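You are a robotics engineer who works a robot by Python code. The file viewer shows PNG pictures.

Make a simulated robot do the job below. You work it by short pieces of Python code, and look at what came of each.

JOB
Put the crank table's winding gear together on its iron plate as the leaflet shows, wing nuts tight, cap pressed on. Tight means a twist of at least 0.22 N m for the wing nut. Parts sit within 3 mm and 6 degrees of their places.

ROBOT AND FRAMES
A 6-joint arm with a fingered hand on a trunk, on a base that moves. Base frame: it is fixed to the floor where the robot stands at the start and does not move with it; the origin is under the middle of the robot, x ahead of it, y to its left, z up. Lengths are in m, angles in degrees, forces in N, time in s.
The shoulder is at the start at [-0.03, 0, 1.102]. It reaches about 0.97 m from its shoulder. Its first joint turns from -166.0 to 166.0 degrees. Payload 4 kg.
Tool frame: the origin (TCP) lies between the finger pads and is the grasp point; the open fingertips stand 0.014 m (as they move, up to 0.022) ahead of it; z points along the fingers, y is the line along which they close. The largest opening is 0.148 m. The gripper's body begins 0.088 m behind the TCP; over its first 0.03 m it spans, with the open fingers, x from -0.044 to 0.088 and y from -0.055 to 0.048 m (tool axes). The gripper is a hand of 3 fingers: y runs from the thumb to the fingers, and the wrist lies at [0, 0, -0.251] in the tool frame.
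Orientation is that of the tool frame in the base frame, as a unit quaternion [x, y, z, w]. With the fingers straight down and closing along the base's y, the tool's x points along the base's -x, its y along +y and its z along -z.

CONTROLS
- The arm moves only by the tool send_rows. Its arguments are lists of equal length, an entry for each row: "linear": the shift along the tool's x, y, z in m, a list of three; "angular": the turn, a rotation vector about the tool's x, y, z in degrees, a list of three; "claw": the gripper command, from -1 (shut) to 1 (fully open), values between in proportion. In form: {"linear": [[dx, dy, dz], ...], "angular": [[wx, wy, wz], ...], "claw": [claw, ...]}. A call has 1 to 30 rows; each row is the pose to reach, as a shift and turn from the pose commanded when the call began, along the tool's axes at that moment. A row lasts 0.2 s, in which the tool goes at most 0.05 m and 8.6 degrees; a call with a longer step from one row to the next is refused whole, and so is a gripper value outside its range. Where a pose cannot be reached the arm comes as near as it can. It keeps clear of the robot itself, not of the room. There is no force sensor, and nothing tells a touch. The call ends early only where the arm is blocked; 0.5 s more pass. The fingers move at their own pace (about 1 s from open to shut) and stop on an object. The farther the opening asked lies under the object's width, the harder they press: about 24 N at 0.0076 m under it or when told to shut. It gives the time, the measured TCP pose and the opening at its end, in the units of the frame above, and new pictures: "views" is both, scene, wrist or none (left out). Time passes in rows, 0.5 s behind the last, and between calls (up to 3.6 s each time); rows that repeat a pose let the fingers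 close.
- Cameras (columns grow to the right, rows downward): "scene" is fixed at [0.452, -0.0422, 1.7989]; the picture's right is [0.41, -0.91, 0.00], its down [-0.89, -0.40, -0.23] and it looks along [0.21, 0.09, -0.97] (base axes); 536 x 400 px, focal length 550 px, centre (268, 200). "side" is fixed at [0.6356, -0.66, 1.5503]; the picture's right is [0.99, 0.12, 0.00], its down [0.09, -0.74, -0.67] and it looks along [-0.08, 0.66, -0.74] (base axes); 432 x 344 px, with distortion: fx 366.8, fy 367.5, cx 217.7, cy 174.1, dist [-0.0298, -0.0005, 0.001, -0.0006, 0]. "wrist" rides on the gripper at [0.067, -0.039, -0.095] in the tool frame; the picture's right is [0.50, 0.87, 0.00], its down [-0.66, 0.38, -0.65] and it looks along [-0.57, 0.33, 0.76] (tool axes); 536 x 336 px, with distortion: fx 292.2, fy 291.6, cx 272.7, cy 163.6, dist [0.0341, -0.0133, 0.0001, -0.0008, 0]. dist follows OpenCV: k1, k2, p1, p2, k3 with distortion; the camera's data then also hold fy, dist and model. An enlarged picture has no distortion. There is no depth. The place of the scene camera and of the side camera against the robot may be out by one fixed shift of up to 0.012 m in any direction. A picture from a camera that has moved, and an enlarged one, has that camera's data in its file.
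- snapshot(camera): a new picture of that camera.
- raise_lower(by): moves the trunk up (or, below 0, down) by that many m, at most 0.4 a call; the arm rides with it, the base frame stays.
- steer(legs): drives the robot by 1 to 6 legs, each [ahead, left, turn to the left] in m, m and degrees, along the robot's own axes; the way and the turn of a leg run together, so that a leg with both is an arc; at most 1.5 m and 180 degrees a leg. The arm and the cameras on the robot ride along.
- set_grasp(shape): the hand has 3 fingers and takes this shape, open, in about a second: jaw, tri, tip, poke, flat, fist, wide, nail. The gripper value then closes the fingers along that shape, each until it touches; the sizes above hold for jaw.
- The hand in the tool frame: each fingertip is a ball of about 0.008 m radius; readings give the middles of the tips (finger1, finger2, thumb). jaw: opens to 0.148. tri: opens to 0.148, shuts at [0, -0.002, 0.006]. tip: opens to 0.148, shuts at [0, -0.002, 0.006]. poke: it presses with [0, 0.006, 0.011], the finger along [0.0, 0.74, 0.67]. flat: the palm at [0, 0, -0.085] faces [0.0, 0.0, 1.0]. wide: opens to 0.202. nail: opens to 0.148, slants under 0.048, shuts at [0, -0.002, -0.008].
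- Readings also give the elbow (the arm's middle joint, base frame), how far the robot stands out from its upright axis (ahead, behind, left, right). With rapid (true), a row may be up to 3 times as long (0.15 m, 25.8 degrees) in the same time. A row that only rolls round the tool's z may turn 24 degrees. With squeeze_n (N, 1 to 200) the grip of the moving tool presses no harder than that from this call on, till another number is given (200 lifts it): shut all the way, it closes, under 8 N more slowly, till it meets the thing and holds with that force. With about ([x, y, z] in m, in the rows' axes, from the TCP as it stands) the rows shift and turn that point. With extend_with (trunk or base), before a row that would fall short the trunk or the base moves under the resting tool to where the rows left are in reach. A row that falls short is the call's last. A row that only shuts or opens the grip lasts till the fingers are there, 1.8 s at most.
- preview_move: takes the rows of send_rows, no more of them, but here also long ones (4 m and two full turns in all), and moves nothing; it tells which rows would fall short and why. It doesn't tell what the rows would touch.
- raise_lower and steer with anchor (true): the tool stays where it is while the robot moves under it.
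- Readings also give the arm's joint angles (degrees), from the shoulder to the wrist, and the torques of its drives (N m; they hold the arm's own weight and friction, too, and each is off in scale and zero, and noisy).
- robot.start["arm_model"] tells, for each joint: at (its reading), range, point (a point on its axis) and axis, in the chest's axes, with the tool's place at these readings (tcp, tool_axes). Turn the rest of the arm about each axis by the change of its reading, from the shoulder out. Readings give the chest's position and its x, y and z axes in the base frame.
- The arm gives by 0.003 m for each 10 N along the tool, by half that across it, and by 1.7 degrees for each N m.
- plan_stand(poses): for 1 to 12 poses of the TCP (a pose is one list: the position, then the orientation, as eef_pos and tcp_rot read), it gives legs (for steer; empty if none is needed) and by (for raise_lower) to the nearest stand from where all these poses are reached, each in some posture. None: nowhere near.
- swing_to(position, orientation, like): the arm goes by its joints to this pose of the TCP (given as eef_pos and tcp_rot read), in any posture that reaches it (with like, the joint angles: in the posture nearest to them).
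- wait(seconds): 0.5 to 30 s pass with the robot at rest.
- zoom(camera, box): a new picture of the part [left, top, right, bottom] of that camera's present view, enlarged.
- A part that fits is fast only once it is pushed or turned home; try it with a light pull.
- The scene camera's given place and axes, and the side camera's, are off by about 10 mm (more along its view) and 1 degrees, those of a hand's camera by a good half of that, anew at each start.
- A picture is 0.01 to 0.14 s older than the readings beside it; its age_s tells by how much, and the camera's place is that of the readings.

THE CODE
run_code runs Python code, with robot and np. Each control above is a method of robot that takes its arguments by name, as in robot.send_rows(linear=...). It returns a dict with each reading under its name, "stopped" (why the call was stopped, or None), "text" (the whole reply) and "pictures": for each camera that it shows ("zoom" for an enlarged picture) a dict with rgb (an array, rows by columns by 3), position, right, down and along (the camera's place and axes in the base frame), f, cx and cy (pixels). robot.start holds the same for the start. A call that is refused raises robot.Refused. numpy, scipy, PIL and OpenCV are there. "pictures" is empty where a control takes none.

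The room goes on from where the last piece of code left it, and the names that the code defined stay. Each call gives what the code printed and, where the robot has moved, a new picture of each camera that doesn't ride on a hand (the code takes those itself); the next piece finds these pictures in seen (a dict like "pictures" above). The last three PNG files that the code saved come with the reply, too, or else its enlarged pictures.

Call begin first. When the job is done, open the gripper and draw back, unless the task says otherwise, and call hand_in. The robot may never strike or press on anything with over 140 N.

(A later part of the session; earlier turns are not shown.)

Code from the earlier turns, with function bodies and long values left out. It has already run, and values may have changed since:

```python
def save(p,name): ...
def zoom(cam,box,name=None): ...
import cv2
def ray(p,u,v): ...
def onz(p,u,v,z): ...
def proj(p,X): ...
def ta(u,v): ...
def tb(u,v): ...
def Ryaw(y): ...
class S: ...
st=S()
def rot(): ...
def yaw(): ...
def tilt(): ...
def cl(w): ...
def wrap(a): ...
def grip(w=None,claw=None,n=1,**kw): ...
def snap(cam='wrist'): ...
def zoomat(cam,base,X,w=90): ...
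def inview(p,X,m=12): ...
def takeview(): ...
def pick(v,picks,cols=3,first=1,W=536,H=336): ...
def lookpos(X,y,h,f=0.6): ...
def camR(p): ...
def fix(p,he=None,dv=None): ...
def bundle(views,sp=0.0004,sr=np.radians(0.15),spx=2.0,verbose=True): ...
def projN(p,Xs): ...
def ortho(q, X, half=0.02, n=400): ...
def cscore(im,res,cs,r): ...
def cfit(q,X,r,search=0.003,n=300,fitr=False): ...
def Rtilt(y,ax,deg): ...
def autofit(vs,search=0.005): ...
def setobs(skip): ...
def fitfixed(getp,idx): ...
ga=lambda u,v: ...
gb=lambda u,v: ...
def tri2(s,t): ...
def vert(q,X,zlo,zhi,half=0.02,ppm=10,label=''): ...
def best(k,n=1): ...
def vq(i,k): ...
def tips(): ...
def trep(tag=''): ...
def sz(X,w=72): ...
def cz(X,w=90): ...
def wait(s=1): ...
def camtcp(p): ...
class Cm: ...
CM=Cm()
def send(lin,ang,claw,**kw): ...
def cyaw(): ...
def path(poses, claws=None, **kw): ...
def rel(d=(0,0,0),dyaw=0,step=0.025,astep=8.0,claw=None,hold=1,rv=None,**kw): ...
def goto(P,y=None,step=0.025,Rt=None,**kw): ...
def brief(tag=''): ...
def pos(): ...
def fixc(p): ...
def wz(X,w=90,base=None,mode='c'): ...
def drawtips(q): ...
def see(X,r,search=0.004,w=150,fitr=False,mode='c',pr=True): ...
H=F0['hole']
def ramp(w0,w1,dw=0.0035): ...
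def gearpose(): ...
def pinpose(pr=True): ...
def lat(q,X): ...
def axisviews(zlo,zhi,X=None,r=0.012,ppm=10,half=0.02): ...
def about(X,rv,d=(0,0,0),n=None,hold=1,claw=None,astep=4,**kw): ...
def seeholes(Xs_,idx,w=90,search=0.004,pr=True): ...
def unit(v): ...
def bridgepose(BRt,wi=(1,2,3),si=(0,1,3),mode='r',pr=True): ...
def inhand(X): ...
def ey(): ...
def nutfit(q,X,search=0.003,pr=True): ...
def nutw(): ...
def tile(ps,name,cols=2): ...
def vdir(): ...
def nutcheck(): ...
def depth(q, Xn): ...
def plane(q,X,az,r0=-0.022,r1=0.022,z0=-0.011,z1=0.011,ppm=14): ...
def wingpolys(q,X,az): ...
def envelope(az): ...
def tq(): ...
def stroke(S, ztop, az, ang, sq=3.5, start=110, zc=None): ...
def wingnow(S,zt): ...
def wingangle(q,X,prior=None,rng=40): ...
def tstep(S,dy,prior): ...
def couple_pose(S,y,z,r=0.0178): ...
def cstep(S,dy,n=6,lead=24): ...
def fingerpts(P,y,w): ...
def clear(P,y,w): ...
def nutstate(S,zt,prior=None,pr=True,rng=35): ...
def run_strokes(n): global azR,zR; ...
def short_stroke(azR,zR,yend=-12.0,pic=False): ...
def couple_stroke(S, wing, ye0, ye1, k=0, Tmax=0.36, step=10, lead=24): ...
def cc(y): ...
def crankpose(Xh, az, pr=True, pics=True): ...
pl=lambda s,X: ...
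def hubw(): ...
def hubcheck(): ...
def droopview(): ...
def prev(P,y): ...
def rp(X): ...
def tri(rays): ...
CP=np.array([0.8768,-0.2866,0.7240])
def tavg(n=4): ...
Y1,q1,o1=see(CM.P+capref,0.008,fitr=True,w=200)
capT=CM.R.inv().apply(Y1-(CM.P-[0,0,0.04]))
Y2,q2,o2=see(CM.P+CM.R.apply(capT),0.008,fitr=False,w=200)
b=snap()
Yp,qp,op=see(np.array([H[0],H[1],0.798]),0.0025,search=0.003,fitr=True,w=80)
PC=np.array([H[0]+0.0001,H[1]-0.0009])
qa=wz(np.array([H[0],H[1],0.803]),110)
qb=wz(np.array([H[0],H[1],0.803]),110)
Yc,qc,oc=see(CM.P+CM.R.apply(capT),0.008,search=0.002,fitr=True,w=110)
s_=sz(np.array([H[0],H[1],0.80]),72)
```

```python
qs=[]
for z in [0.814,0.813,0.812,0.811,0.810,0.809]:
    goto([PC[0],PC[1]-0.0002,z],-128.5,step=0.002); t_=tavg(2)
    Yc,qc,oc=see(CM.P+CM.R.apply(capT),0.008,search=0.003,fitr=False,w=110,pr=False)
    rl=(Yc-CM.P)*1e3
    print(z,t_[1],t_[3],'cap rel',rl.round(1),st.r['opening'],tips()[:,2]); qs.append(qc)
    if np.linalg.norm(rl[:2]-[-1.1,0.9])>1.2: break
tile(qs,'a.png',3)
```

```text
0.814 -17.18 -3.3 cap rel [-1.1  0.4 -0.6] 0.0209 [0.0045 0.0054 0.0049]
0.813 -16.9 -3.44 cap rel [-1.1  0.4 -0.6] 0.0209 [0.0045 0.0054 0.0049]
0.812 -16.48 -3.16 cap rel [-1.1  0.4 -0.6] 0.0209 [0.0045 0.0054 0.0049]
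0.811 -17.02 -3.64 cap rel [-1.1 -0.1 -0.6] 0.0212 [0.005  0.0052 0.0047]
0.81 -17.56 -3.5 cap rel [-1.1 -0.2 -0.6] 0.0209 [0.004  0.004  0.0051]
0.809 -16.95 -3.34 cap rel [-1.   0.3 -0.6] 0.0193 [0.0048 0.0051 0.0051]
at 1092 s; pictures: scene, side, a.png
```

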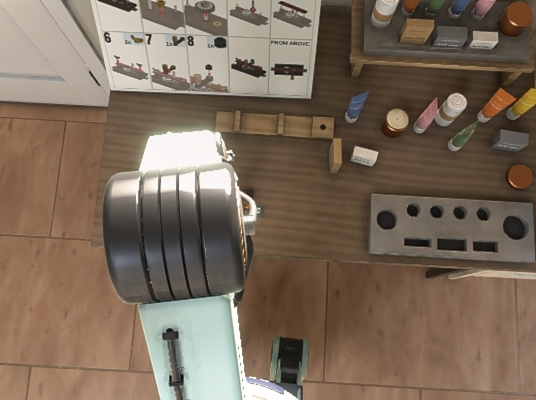

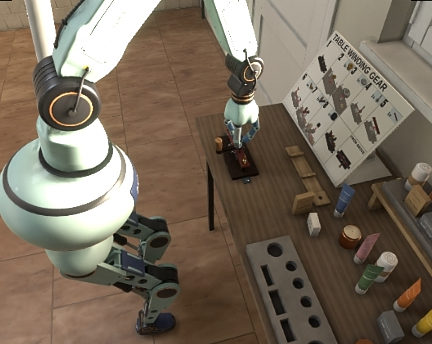

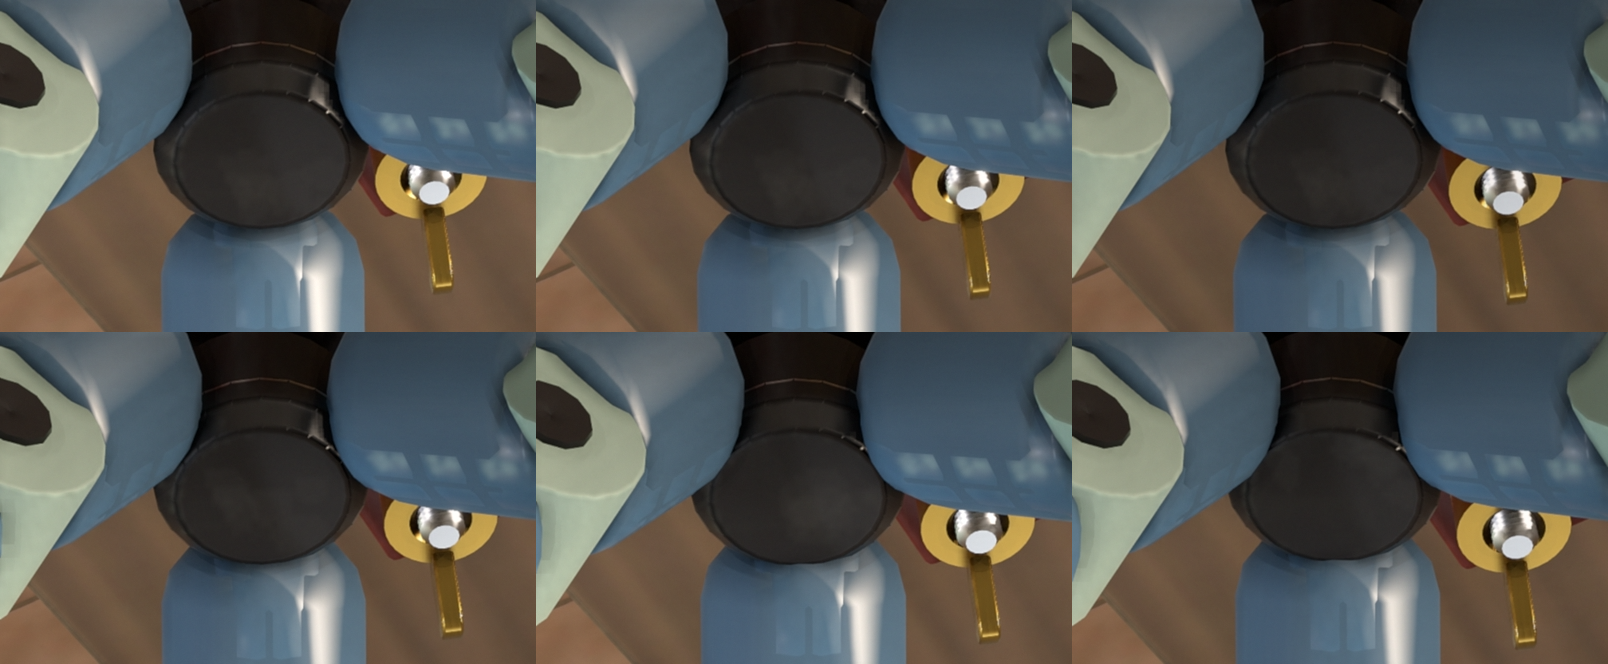

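```python
qb=wz(np.array([H[0],H[1],0.800]),130)
s_=sz(np.array([H[0],H[1],0.80]),50)
print(st.r['opening'],tips(),tavg(3))
tile([qb,s_,vert(qb,[H[0]-0.0007,H[1]-0.0005+0.0],0.775,0.82)],'a.png',3)
```

```text
0.0193 [[ 0.0131  0.0074  0.0048]
 [-0.0135  0.0072  0.0051]
 [-0.0001 -0.016   0.0051]] [ -0.66 -17.    -0.1   -3.29  -0.04   0.04  -0.05]
at 1094 s; pictures: scene, side, a.png
```

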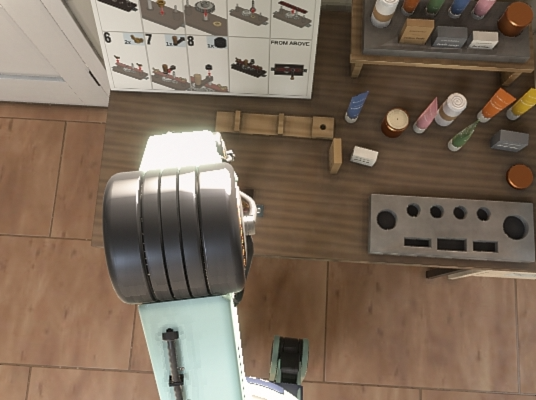

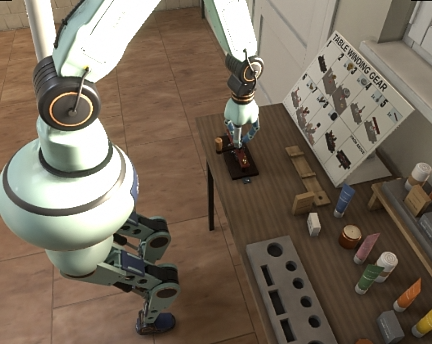

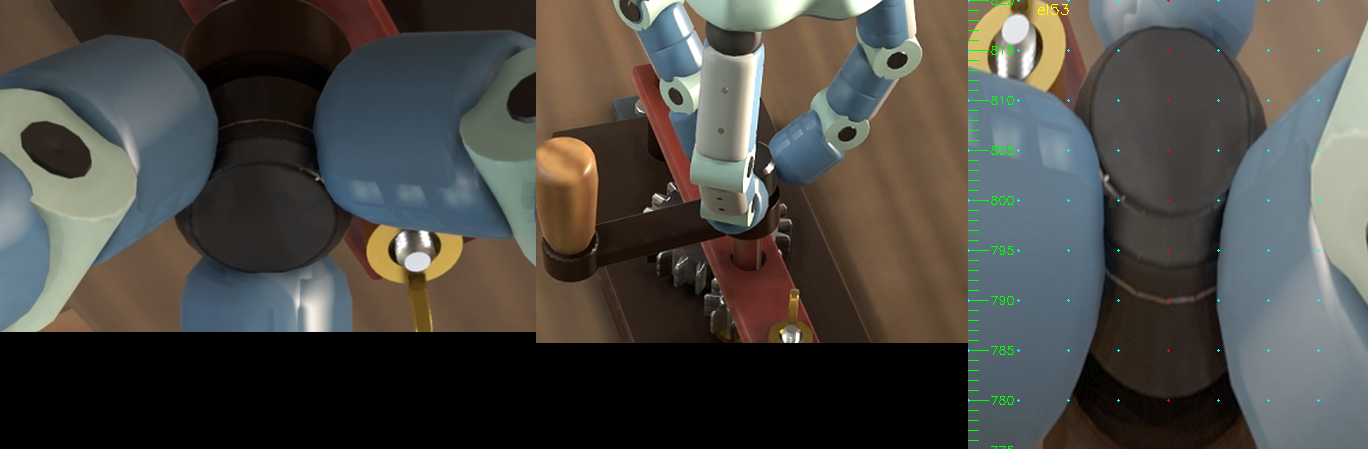

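```python
qs=[]
for z in [0.808,0.807,0.806,0.805,0.804,0.803]:
    goto([PC[0],PC[1]-0.0002,z],-128.5,step=0.002); t_=tavg(3)
    Yc,qc,oc=see(CM.P+CM.R.apply(capT),0.008,search=0.003,fitr=False,w=130,pr=False)
    rl=(Yc-CM.P)*1e3
    print(z,t_[1],t_[3],'cap rel',rl.round(1),st.r['opening'],tips()[:,2]); qs.append(qc)
    if np.linalg.norm(rl[:2]-[-1.1,0.3])>1.5 or t_[1]>-15: break
tile(qs,'a.png',3)
```

```text
0.808 -16.94 -3.3 cap rel [-0.8  0.  -0.6] 0.0177 [0.0052 0.0051 0.0051]
0.807 -17.34 -3.04 cap rel [-0.7 -0.1 -0.6] 0.0188 [0.0052 0.0047 0.0048]
0.806 -17.21 -3.02 cap rel [-0.7 -0.  -0.6] 0.0188 [0.0041 0.0047 0.0048]
0.805 -17.0 -3.01 cap rel [-0.7  0.6 -0.6] 0.017 [0.0047 0.0052 0.0048]
0.804 -16.38 -3.26 cap rel [-0.8  0.2 -0.6] 0.0167 [0.0047 0.0058 0.0048]
0.803 -16.12 -2.75 cap rel [-1.1 -0.8 -0.6] 0.0184 [0.0039 0.0042 0.0048]
at 1106 s; pictures: scene, side, a.png
```

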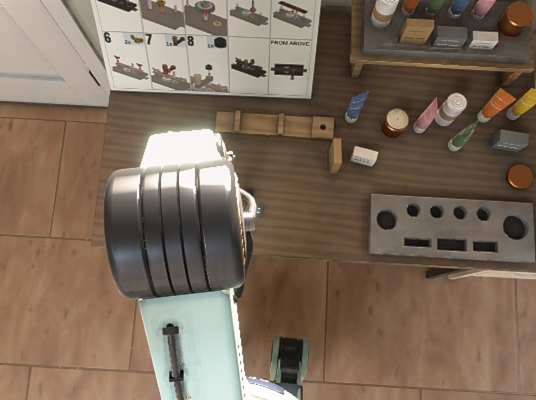

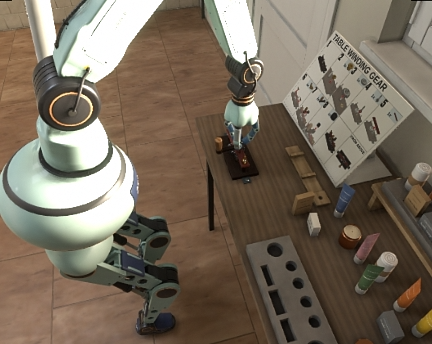

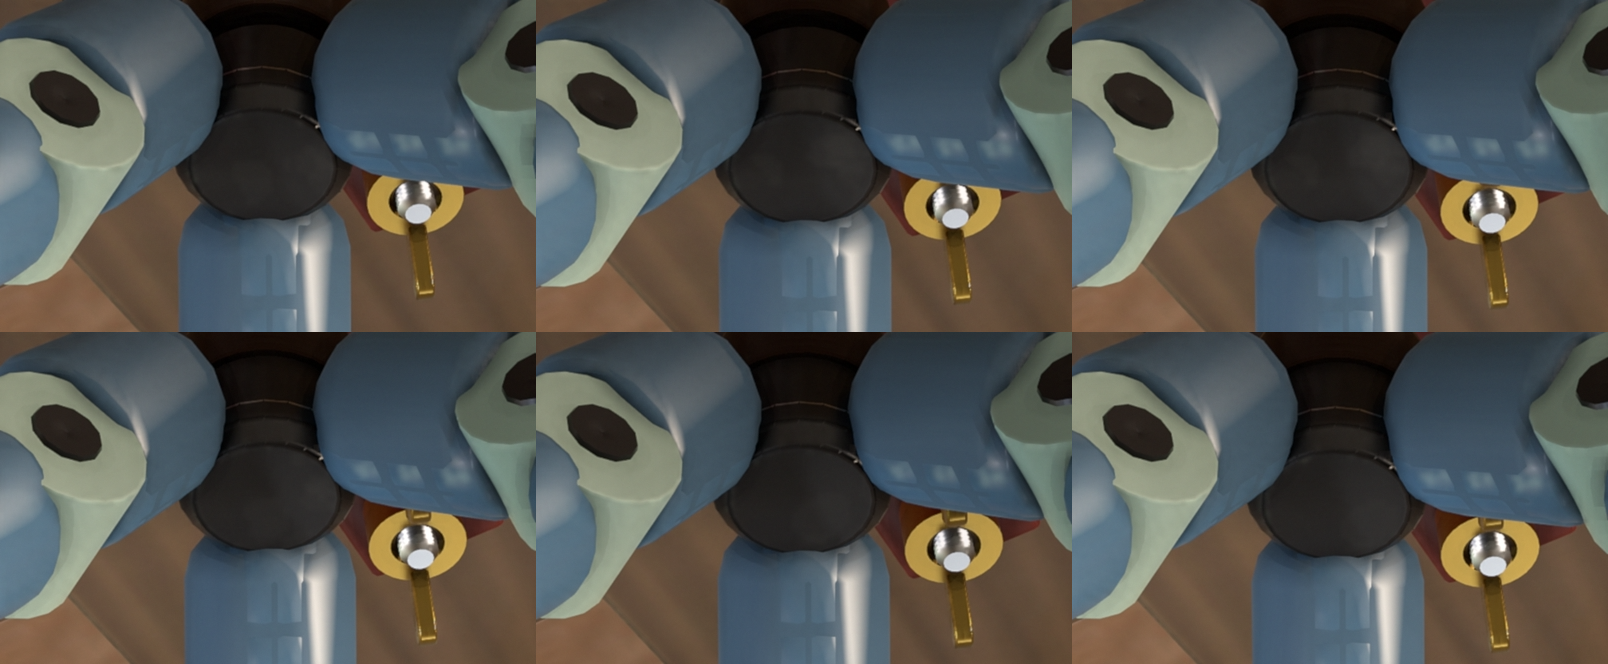

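```python
goto([PC[0],PC[1]-0.0002,0.804],-128.5,step=0.002)
ramp(0.019,0.036); wait(0.5); print(st.r['opening'])
goto([PC[0],PC[1],0.84],-128.5,step=0.008); wait(0.5)
XC=np.array([H[0],H[1],0.804])
Y1,q1,o1=see(XC,0.008,search=0.004,fitr=True,w=110)
goto([PC[0],PC[1]+0.04,0.87],-128.5,step=0.015); wait(0.5)
s_=sz(np.array([H[0],H[1],0.795]),40)
tile([q1,o1,s_,vert(s_,[H[0],H[1]],0.765,0.82,ppm=8),droopview()],'a.png',3)
```

```text
0.0375
seen [602.9 143.7 804. ] score 0.76 r 7.97 rel [ -1.3  -0.6 -36. ]
at 1112 s; pictures: scene, side, a.png
```

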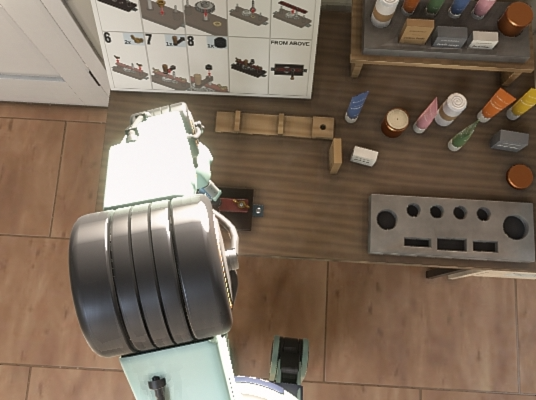

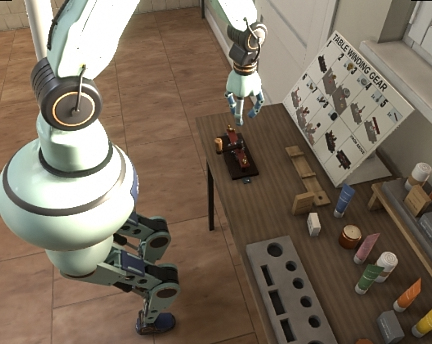

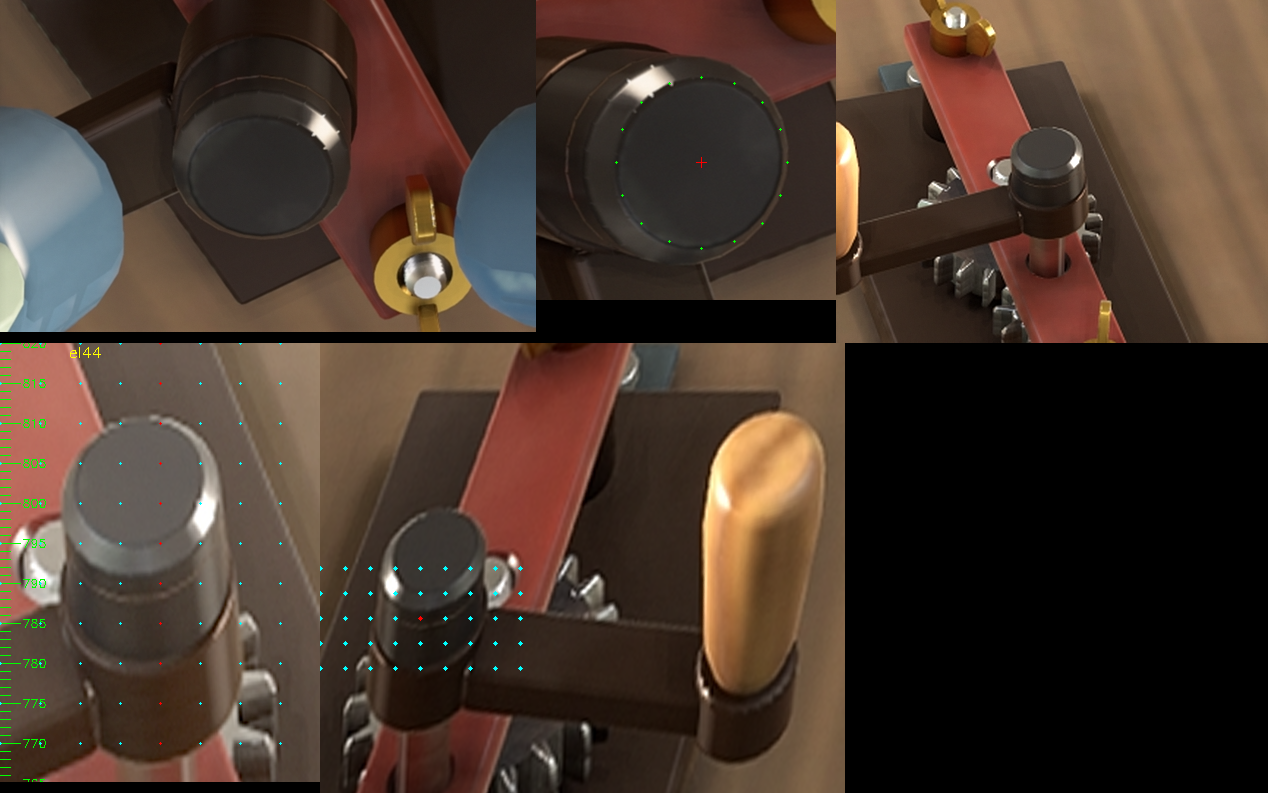

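```python
PP=np.array([0.6034,0.1445])
goto([PP[0],PP[1],0.85],-128.5,step=0.015)
grip(0.036,squeeze_n=200); ramp(0.036,0.002,dw=0.005); wait(1.0); print(st.r['opening'],tips())
goto([PP[0],PP[1],0.822],-128.5,step=0.008); t0=tavg(4); print(t0)
qs=[wz(np.array([H[0],H[1],0.80]),130)]
for z in [0.818,0.816,0.814,0.812,0.810]:
    goto([PP[0],PP[1],z],-128.5,step=0.002); t_=tavg(2)
    print(z,(t_-t0)[[1,3]].round(2),'z err %.1f'%((pos()-CM.P)[2]*1e3),st.r['opening'],tips()[:,2],st.r['stopped'])
    qs.append(wz(np.array([H[0],H[1],0.80]),130))
tile(qs,'a.png',3)
```

```text
0.0 [[ 0.005   0.003   0.0059]
 [-0.0059  0.0032  0.0049]
 [ 0.0002 -0.0058  0.0054]]
[ -0.61 -16.69  -0.08  -3.46  -0.01  -0.02  -0.05]
0.818 [0.64 0.7 ] z err -0.4 0.0 [0.0059 0.0049 0.0054] None
0.816 [2.57 1.02] z err 1.2 0.0 [0.0052 0.0049 0.0054] None
0.814 [3.85 2.26] z err 2.6 0.0 [0.0048 0.0052 0.0055] None
0.812 [6.49 2.92] z err 4.4 0.0 [0.0048 0.0052 0.0048] None
0.81 [8.75 4.22] z err 5.5 0.0 [0.0057 0.0052 0.0048] None
at 1130 s; pictures: scene, side, a.png
```

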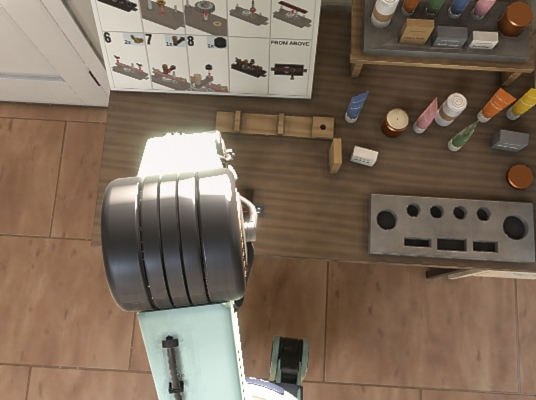

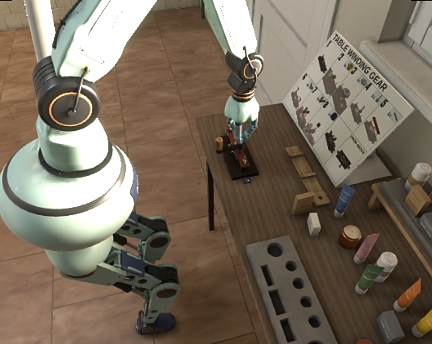

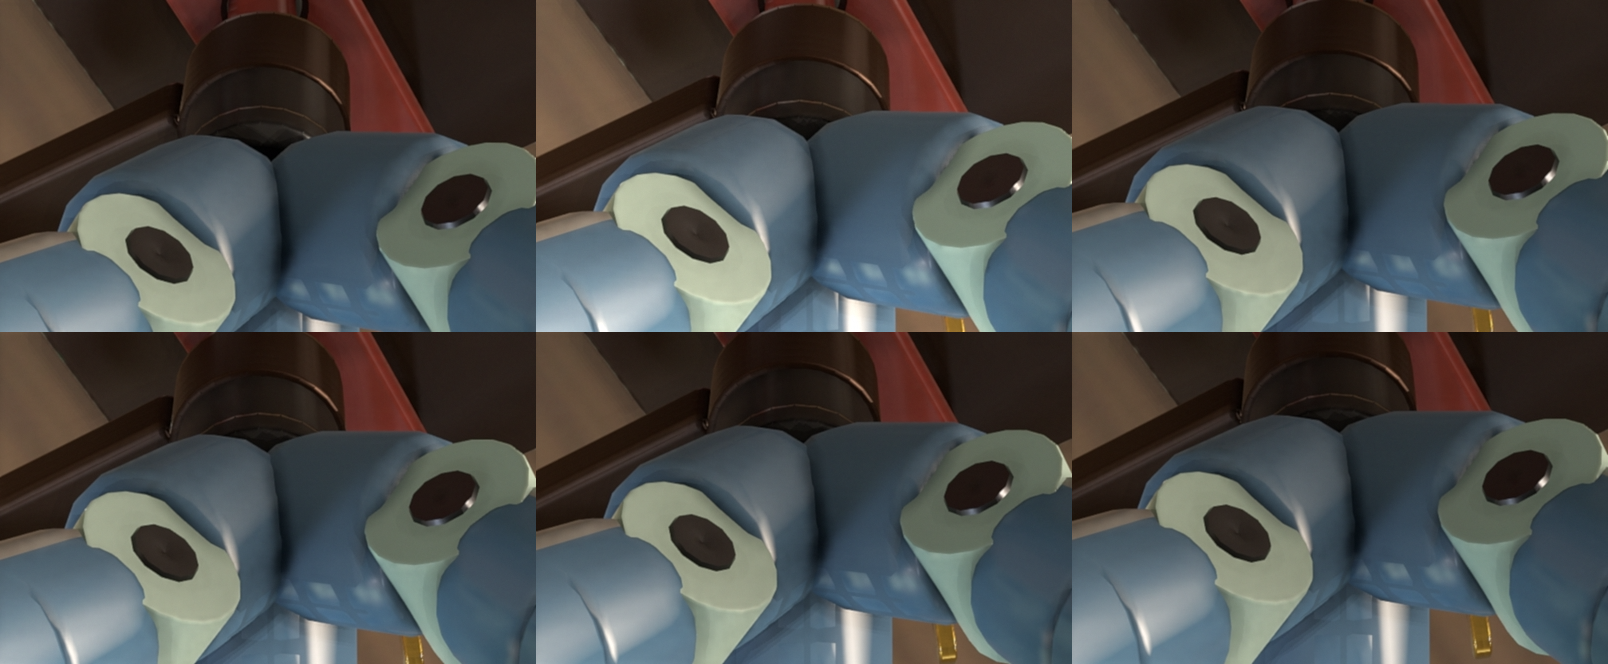

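```python
qs=[]
for z in [0.808,0.806,0.804,0.802]:
    goto([PP[0],PP[1],z],-128.5,step=0.002); t_=tavg(2)
    print(z,(t_-t0)[[1,3]].round(2),'z err %.1f'%((pos()-CM.P)[2]*1e3),st.r['opening'],tips()[:,2],st.r['stopped'])
    qs.append(wz(np.array([H[0],H[1],0.80]),130))
    if st.r['stopped'] or st.r['opening']>0.006: break
for z in [0.810,0.814,0.816,0.817,0.818,0.819]:
    goto([PP[0],PP[1],z],-128.5,step=0.003); t_=tavg(2)
    print(z,(t_-t0)[[1,3]].round(2),'z err %.1f'%((pos()-CM.P)[2]*1e3),st.r['opening'],tips()[:,2],st.r['stopped'])
goto([PP[0],PP[1],0.822],-128.5,step=0.003); wait(0.5)
qs.append(wz(np.array([H[0],H[1],0.80]),130))
goto([PC[0],PC[1],0.84],-128.5,step=0.008); grip(0.036); wait(0.5)
Y1b,q1b,o1b=see(XC,0.008,search=0.004,fitr=True,w=110)
tile(qs+[q1,q1b],'a.png',3)
```

```text
0.808 [10.97  4.78] z err 7.4 0.0 [0.0057 0.0052 0.0048] None
0.806 [12.08  5.02] z err 9.3 0.0 [0.0057 0.0052 0.0048] None
0.804 [14.35  5.62] z err 11.3 0.0 [0.0057 0.0052 0.0048] None
0.802 [16.8   6.73] z err 13.2 0.0 [0.0057 0.0052 0.0048] None
0.81 [7.04 2.96] z err 5.2 0.0 [0.0051 0.0052 0.0041] None
0.814 [3.18 1.62] z err 1.6 0.0 [0.0051 0.0052 0.0041] None
0.816 [1.23 0.91] z err 0.0 0.0 [0.0046 0.0052 0.0041] None
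0.817 [ 0.09 -0.38] z err -0.8 0.0 [0.0046 0.0052 0.0041] None
0.818 [ 0.11 -0.04] z err 0.0 0.0 [0.0046 0.0052 0.0041] None
0.819 [-0.09  0.16] z err -1.0 0.0 [0.0046 0.0052 0.0041] None
seen [603.2 144.9 804. ] score 0.89 r 8.03 rel [ -1.    0.7 -36. ]
at 1149 s; pictures: scene, side, a.png
```

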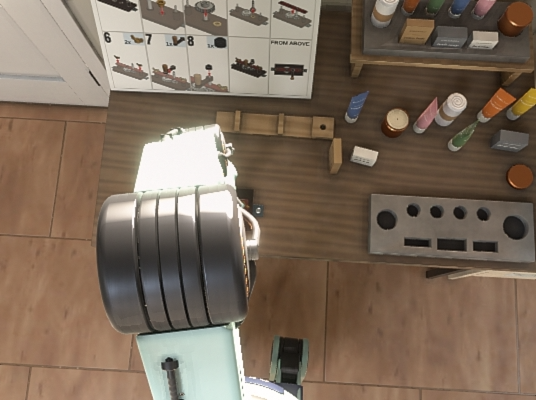

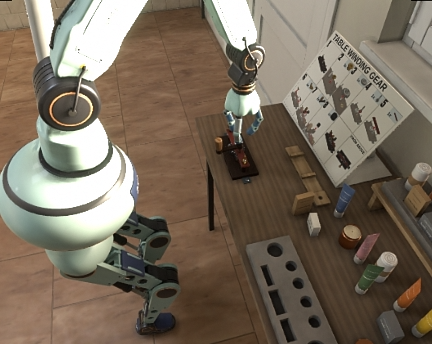

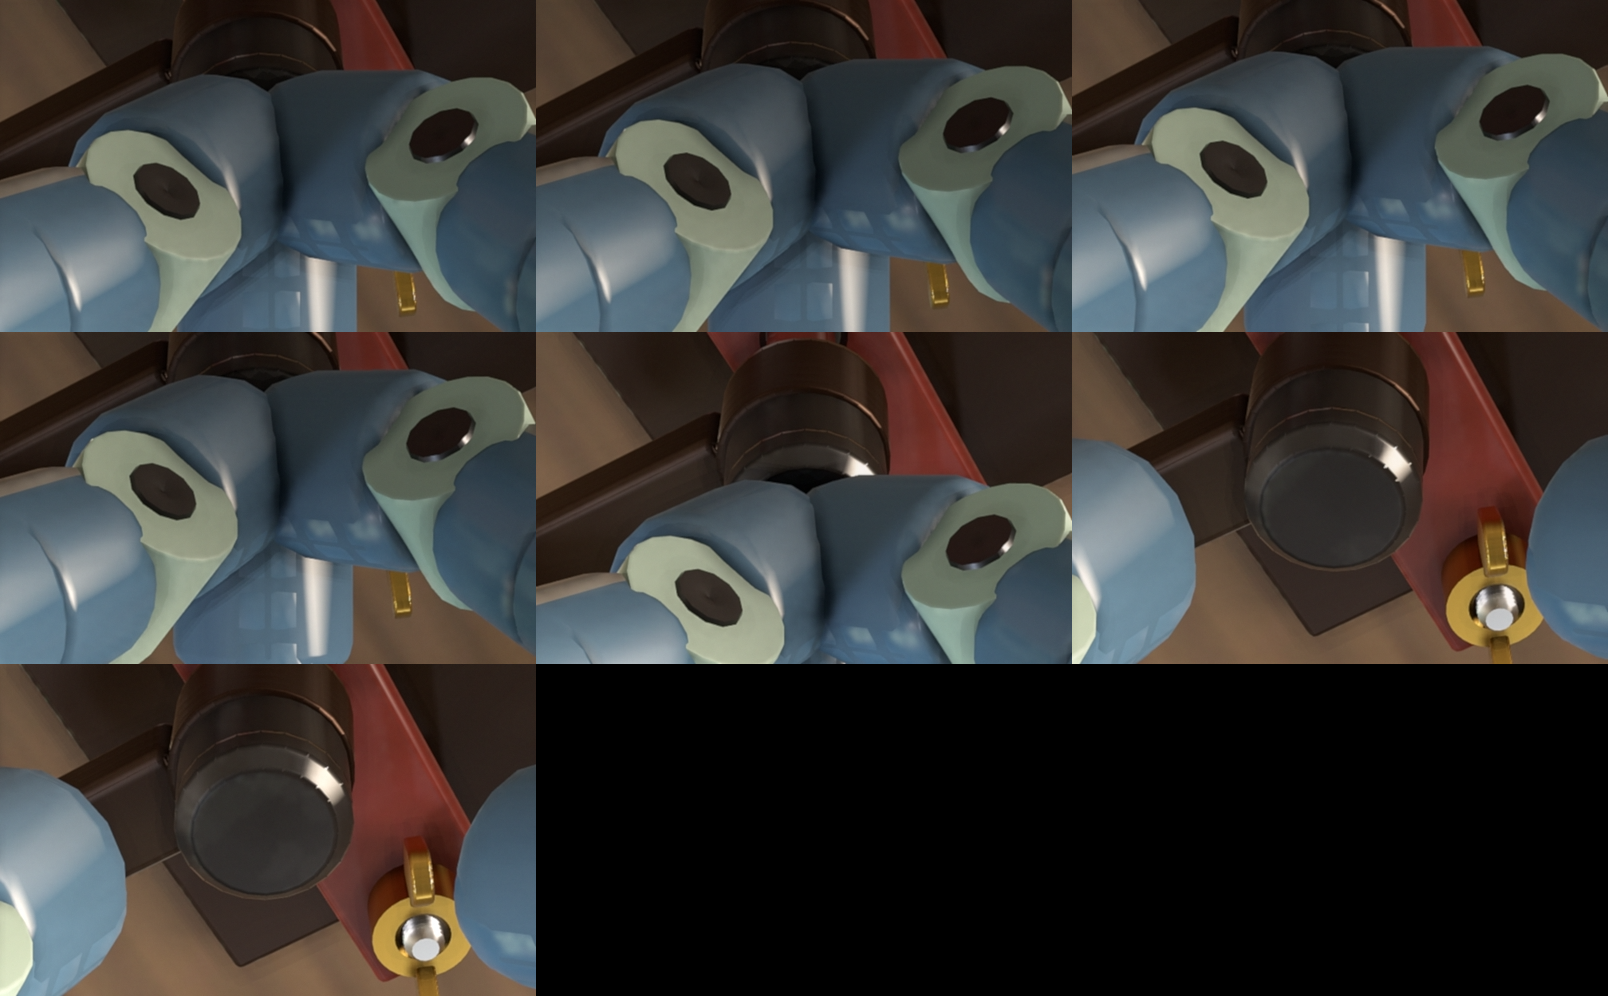

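```python
goto([PP[0]+0.0003,PP[1]+0.0002,0.815],-128.5,step=0.008)
goto([PP[0]+0.0003,PP[1]+0.0002,0.8040],-128.5,step=0.004); wait(0.5)
ramp(0.036,0.0255); wait(0.5)
grip(claw=-1,squeeze_n=3,n=3); wait(1.0); print(st.r['opening'],tips())
t0=tavg(4)
def look():
    w_=wz(np.array([H[0],H[1],0.792]),130); s_=sz(np.array([H[0]-0.015,H[1],0.785]),50); return [w_,s_]
qs=look()
for z in [0.8055,0.807]:
    goto([CM.P[0],CM.P[1],z],-128.5,step=0.001); t_=tavg(3)
    print(z,(t_-t0)[[1,3]].round(2),st.r['opening'],tips()[:,2]); qs+=look()
tile(qs[0::2]+qs[1::2],'a.png',3)
```

```text
0.0217 [[ 0.0144  0.0079  0.0042]
 [-0.0145  0.0076  0.0045]
 [ 0.0004 -0.0167  0.0049]]
0.8055 [-0.11 -0.06] 0.0211 [0.0049 0.0045 0.0049]
0.807 [-0.55 -0.16] 0.0207 [0.0049 0.0045 0.0049]
at 1162 s; pictures: scene, side, a.png
```

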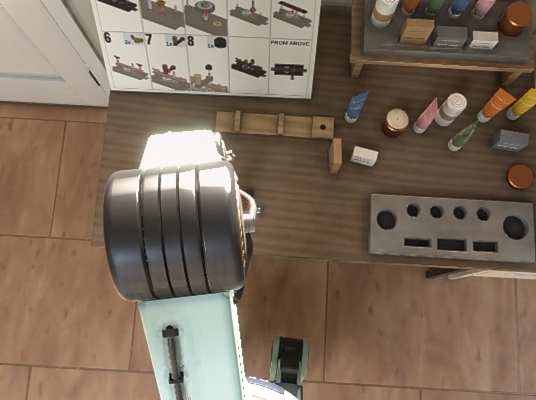

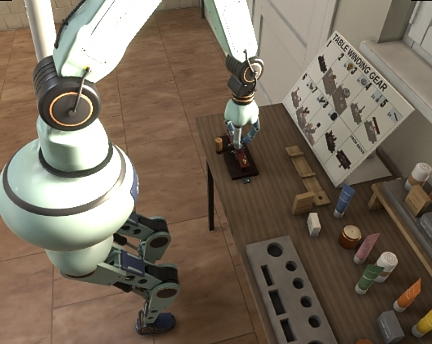

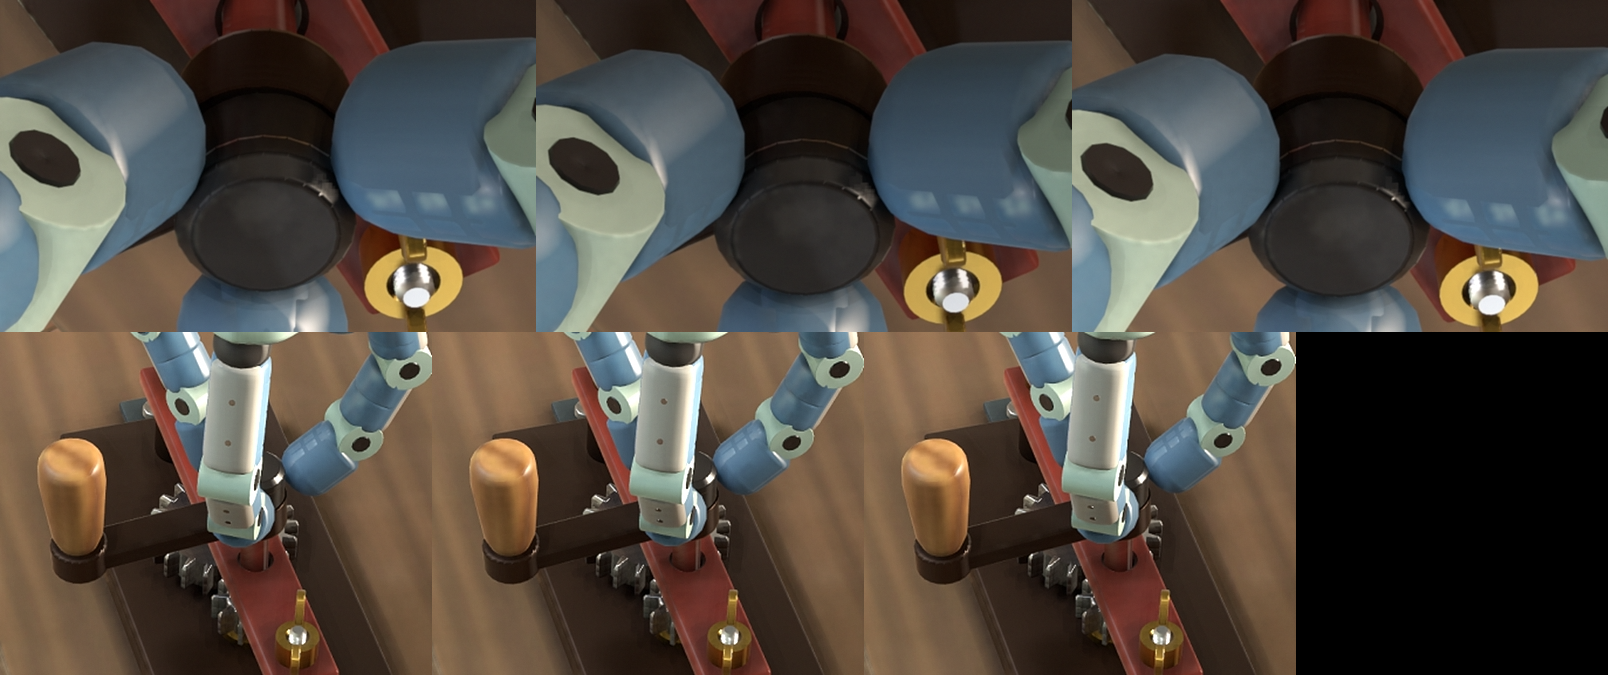

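```python
goto([CM.P[0],CM.P[1],0.805],-128.5,step=0.001)
ramp(0.021,0.045); wait(0.5)
goto([PP[0],PP[1],0.88],-128.5,step=0.01); grip(0.10); wait(0.5)
s_=sz(np.array([H[0],H[1],0.795]),40)
b=snap()
tile([b,s_,droopview()],'a.png',3)
```

```text
at 1169 s; pictures: scene, side, a.png
```

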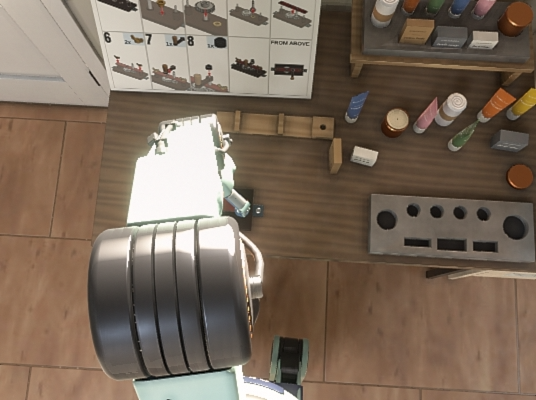

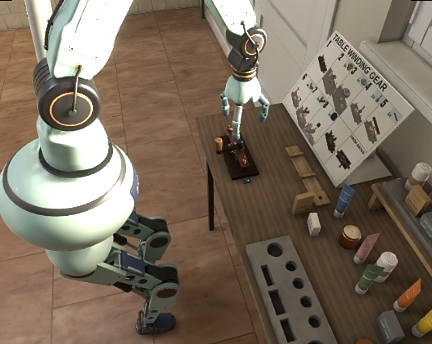

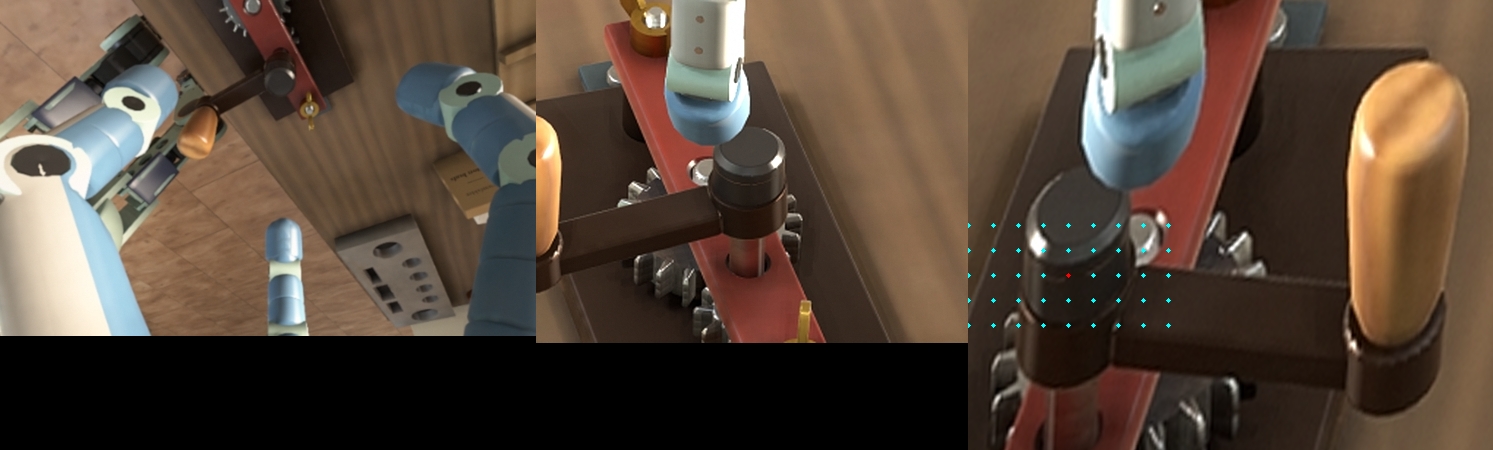

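```python
u=np.array([np.cos(np.radians(111.5)),np.sin(np.radians(111.5))])
Pv=np.array(H[:2])+0.19*u+np.array([0.93,0.366])*0.035
goto([CM.P[0],CM.P[1],0.89],-128.5)
goto([Pv[0],Pv[1],0.89],-128.5); 
goto([Pv[0],Pv[1],0.84],-128.5,step=0.012); wait(0.5); brief()
b=snap()
q=wz(np.array([H[0]-0.025,H[1]-0.01,0.79]),150,base=b)
q2=wz(np.array([H[0],H[1],0.79]),90,base=b)
tile([b,q,q2],'a.png',3)
```

```text
t 1173.7 cmd [567.  334.8 840. ] yaw -128.5 err [-0.5 -0.9 -1.4] [ 0.2 -0.1  0.1] open 0.1 j7 96.8 stopped None
at 1174 s; pictures: scene, side, a.png
```

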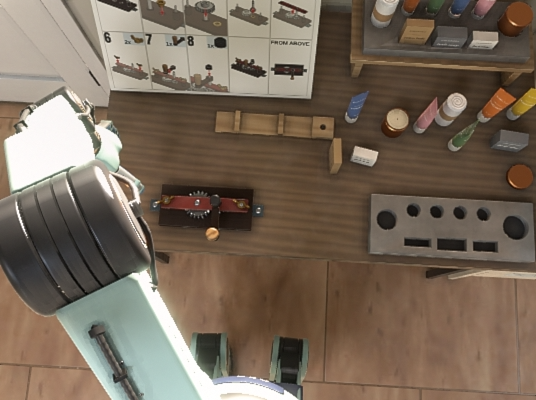

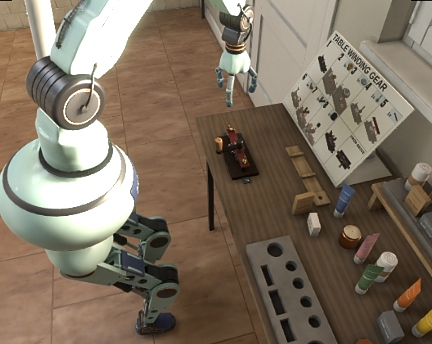

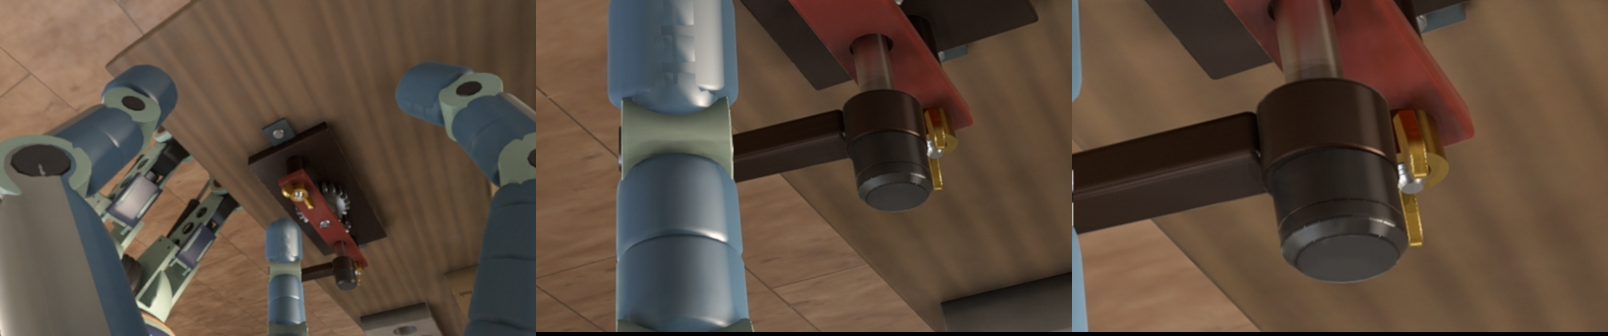

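```python
yv=-75
cam=np.array(H[:2])+0.27*u+np.array([-0.93,-0.366])*0.02
a=np.radians(yv+210); Pv=cam-0.0775*np.array([np.cos(a),np.sin(a)])
print(Pv)
goto([Pv[0],Pv[1],0.86],yv,step=0.015); goto([Pv[0],Pv[1],0.835],yv,step=0.012); wait(0.5); brief()
b=snap()
q=wz(np.array([H[0]-0.027,H[1]-0.011,0.79]),170,base=b)
def planeg(q,X,az,r0,r1,zlo,zhi,ppm=8):
    U,V=np.meshgrid(np.arange(r0,r1,1e-3/ppm),np.arange(zhi,zlo,-1e-3/ppm)); a=np.radians(az)
    W=np.stack([X[0]+U*np.cos(a),X[1]+U*np.sin(a),V],-1);uv=projN(q,W).astype(np.float32)
    im=cv2.remap(q['rgb'],uv[...,0],uv[...,1],cv2.INTER_CUBIC); im=(255*(im/255.)**0.6).astype(np.uint8)
    for zz in range(int(np.ceil(zlo*200))*5,int(zhi*1e3)+1,5):
        y=int(round((zhi*1e3-zz)*ppm)); cv2.putText(im,str(zz),(2,y+4),0,0.4,(0,255,0),1)
        for r in range(int(np.ceil(r0*200))*5,int(r1*1e3),5): cv2.circle(im,(int(round((r-r0*1e3)*ppm)),y),1,(0,255,255) if r else (255,0,0),-1)
    return im
tile([b,q,planeg(q,H,201.5,-0.025,0.085,0.75,0.845)],'a.png',2)
```

```text
[0.5413 0.3343]
 t 1176.9 cmd [541.3 334.3 835. ] yaw -75.0 err [-0.7 -1.8 -0.8] [ 0.2  0.  -0.5] open 0.1 j7 46.7 stopped None
at 1177 s; pictures: scene, side, a.png
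```

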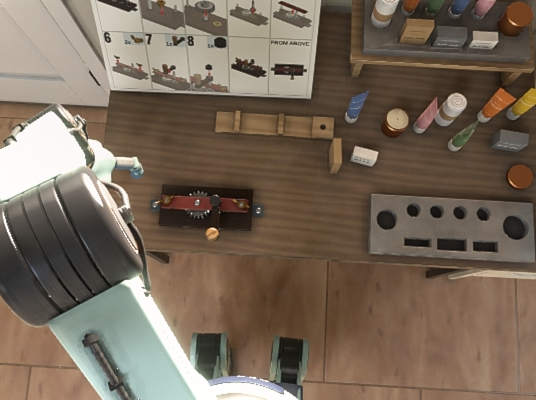

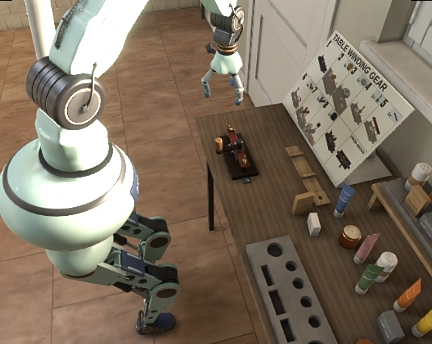

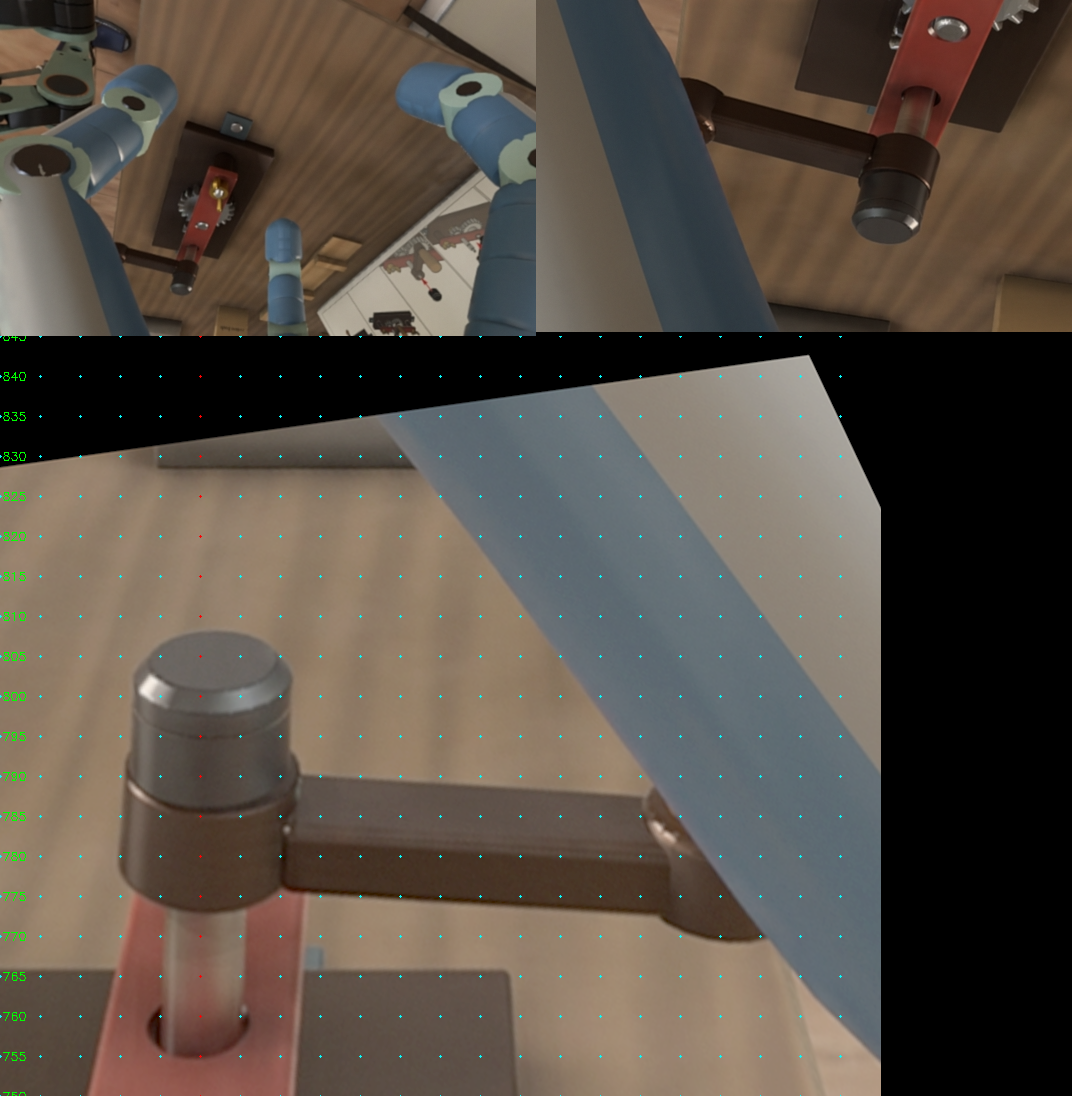

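```python
goto([CM.P[0],CM.P[1],0.93],yv,step=0.02); wait(0.5)
z1=robot.zoom(camera='scene',box=[185,30,315,100])['pictures']['zoom']
z2=robot.zoom(camera='scene',box=[262,40,316,92])['pictures']['zoom']
z3=robot.zoom(camera='scene',box=[145,165,270,255])['pictures']['zoom']
z4=robot.zoom(camera='side',box=[195,115,280,195])['pictures']['zoom']
tile([z1,z2,z3,z4],'a.png',2)
```

```text
at 1179 s; pictures: scene, side, a.png
```

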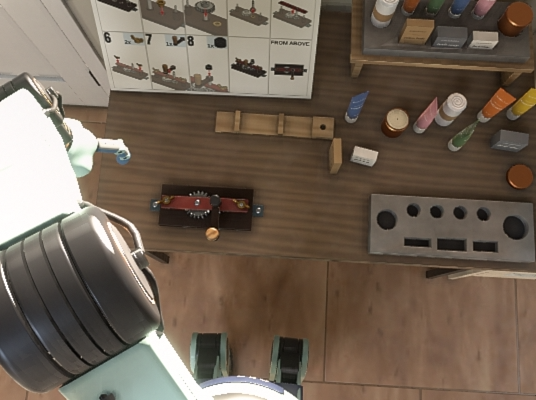

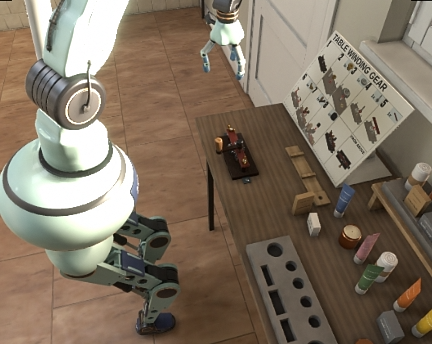

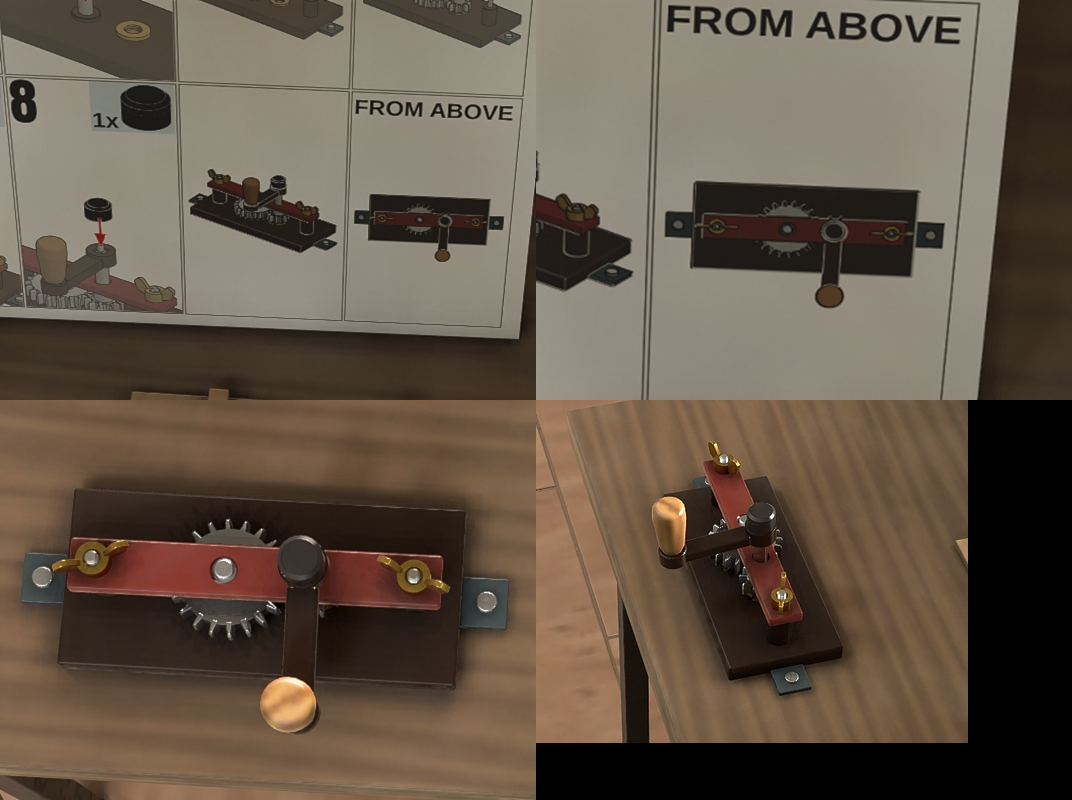

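```python
grip(claw=1)
goto([0.52,0.36,1.0],yv,step=0.02); wait(1.0); brief()
sc=robot.snapshot(camera='scene')['pictures']['scene']['rgb']; sd=robot.snapshot(camera='side')['pictures']['side']['rgb']
s0=robot.start['pictures']['scene']['rgb']; d0=robot.start['pictures']['side']['rgb']
up=lambda im,s=1.6: cv2.resize(im,None,fx=s,fy=s,interpolation=cv2.INTER_CUBIC)
tile([up(s0),up(sc),up(d0),up(sd)],'a.png',2)
```

```text
t 1182.3 cmd [ 520.  360. 1000.] yaw -75.0 err [-1.2 -0.5 -1.4] [ 0.2  0.  -0.5] open 0.1457 j7 48.7 stopped None
at 1182 s; pictures: scene, side, a.png
```

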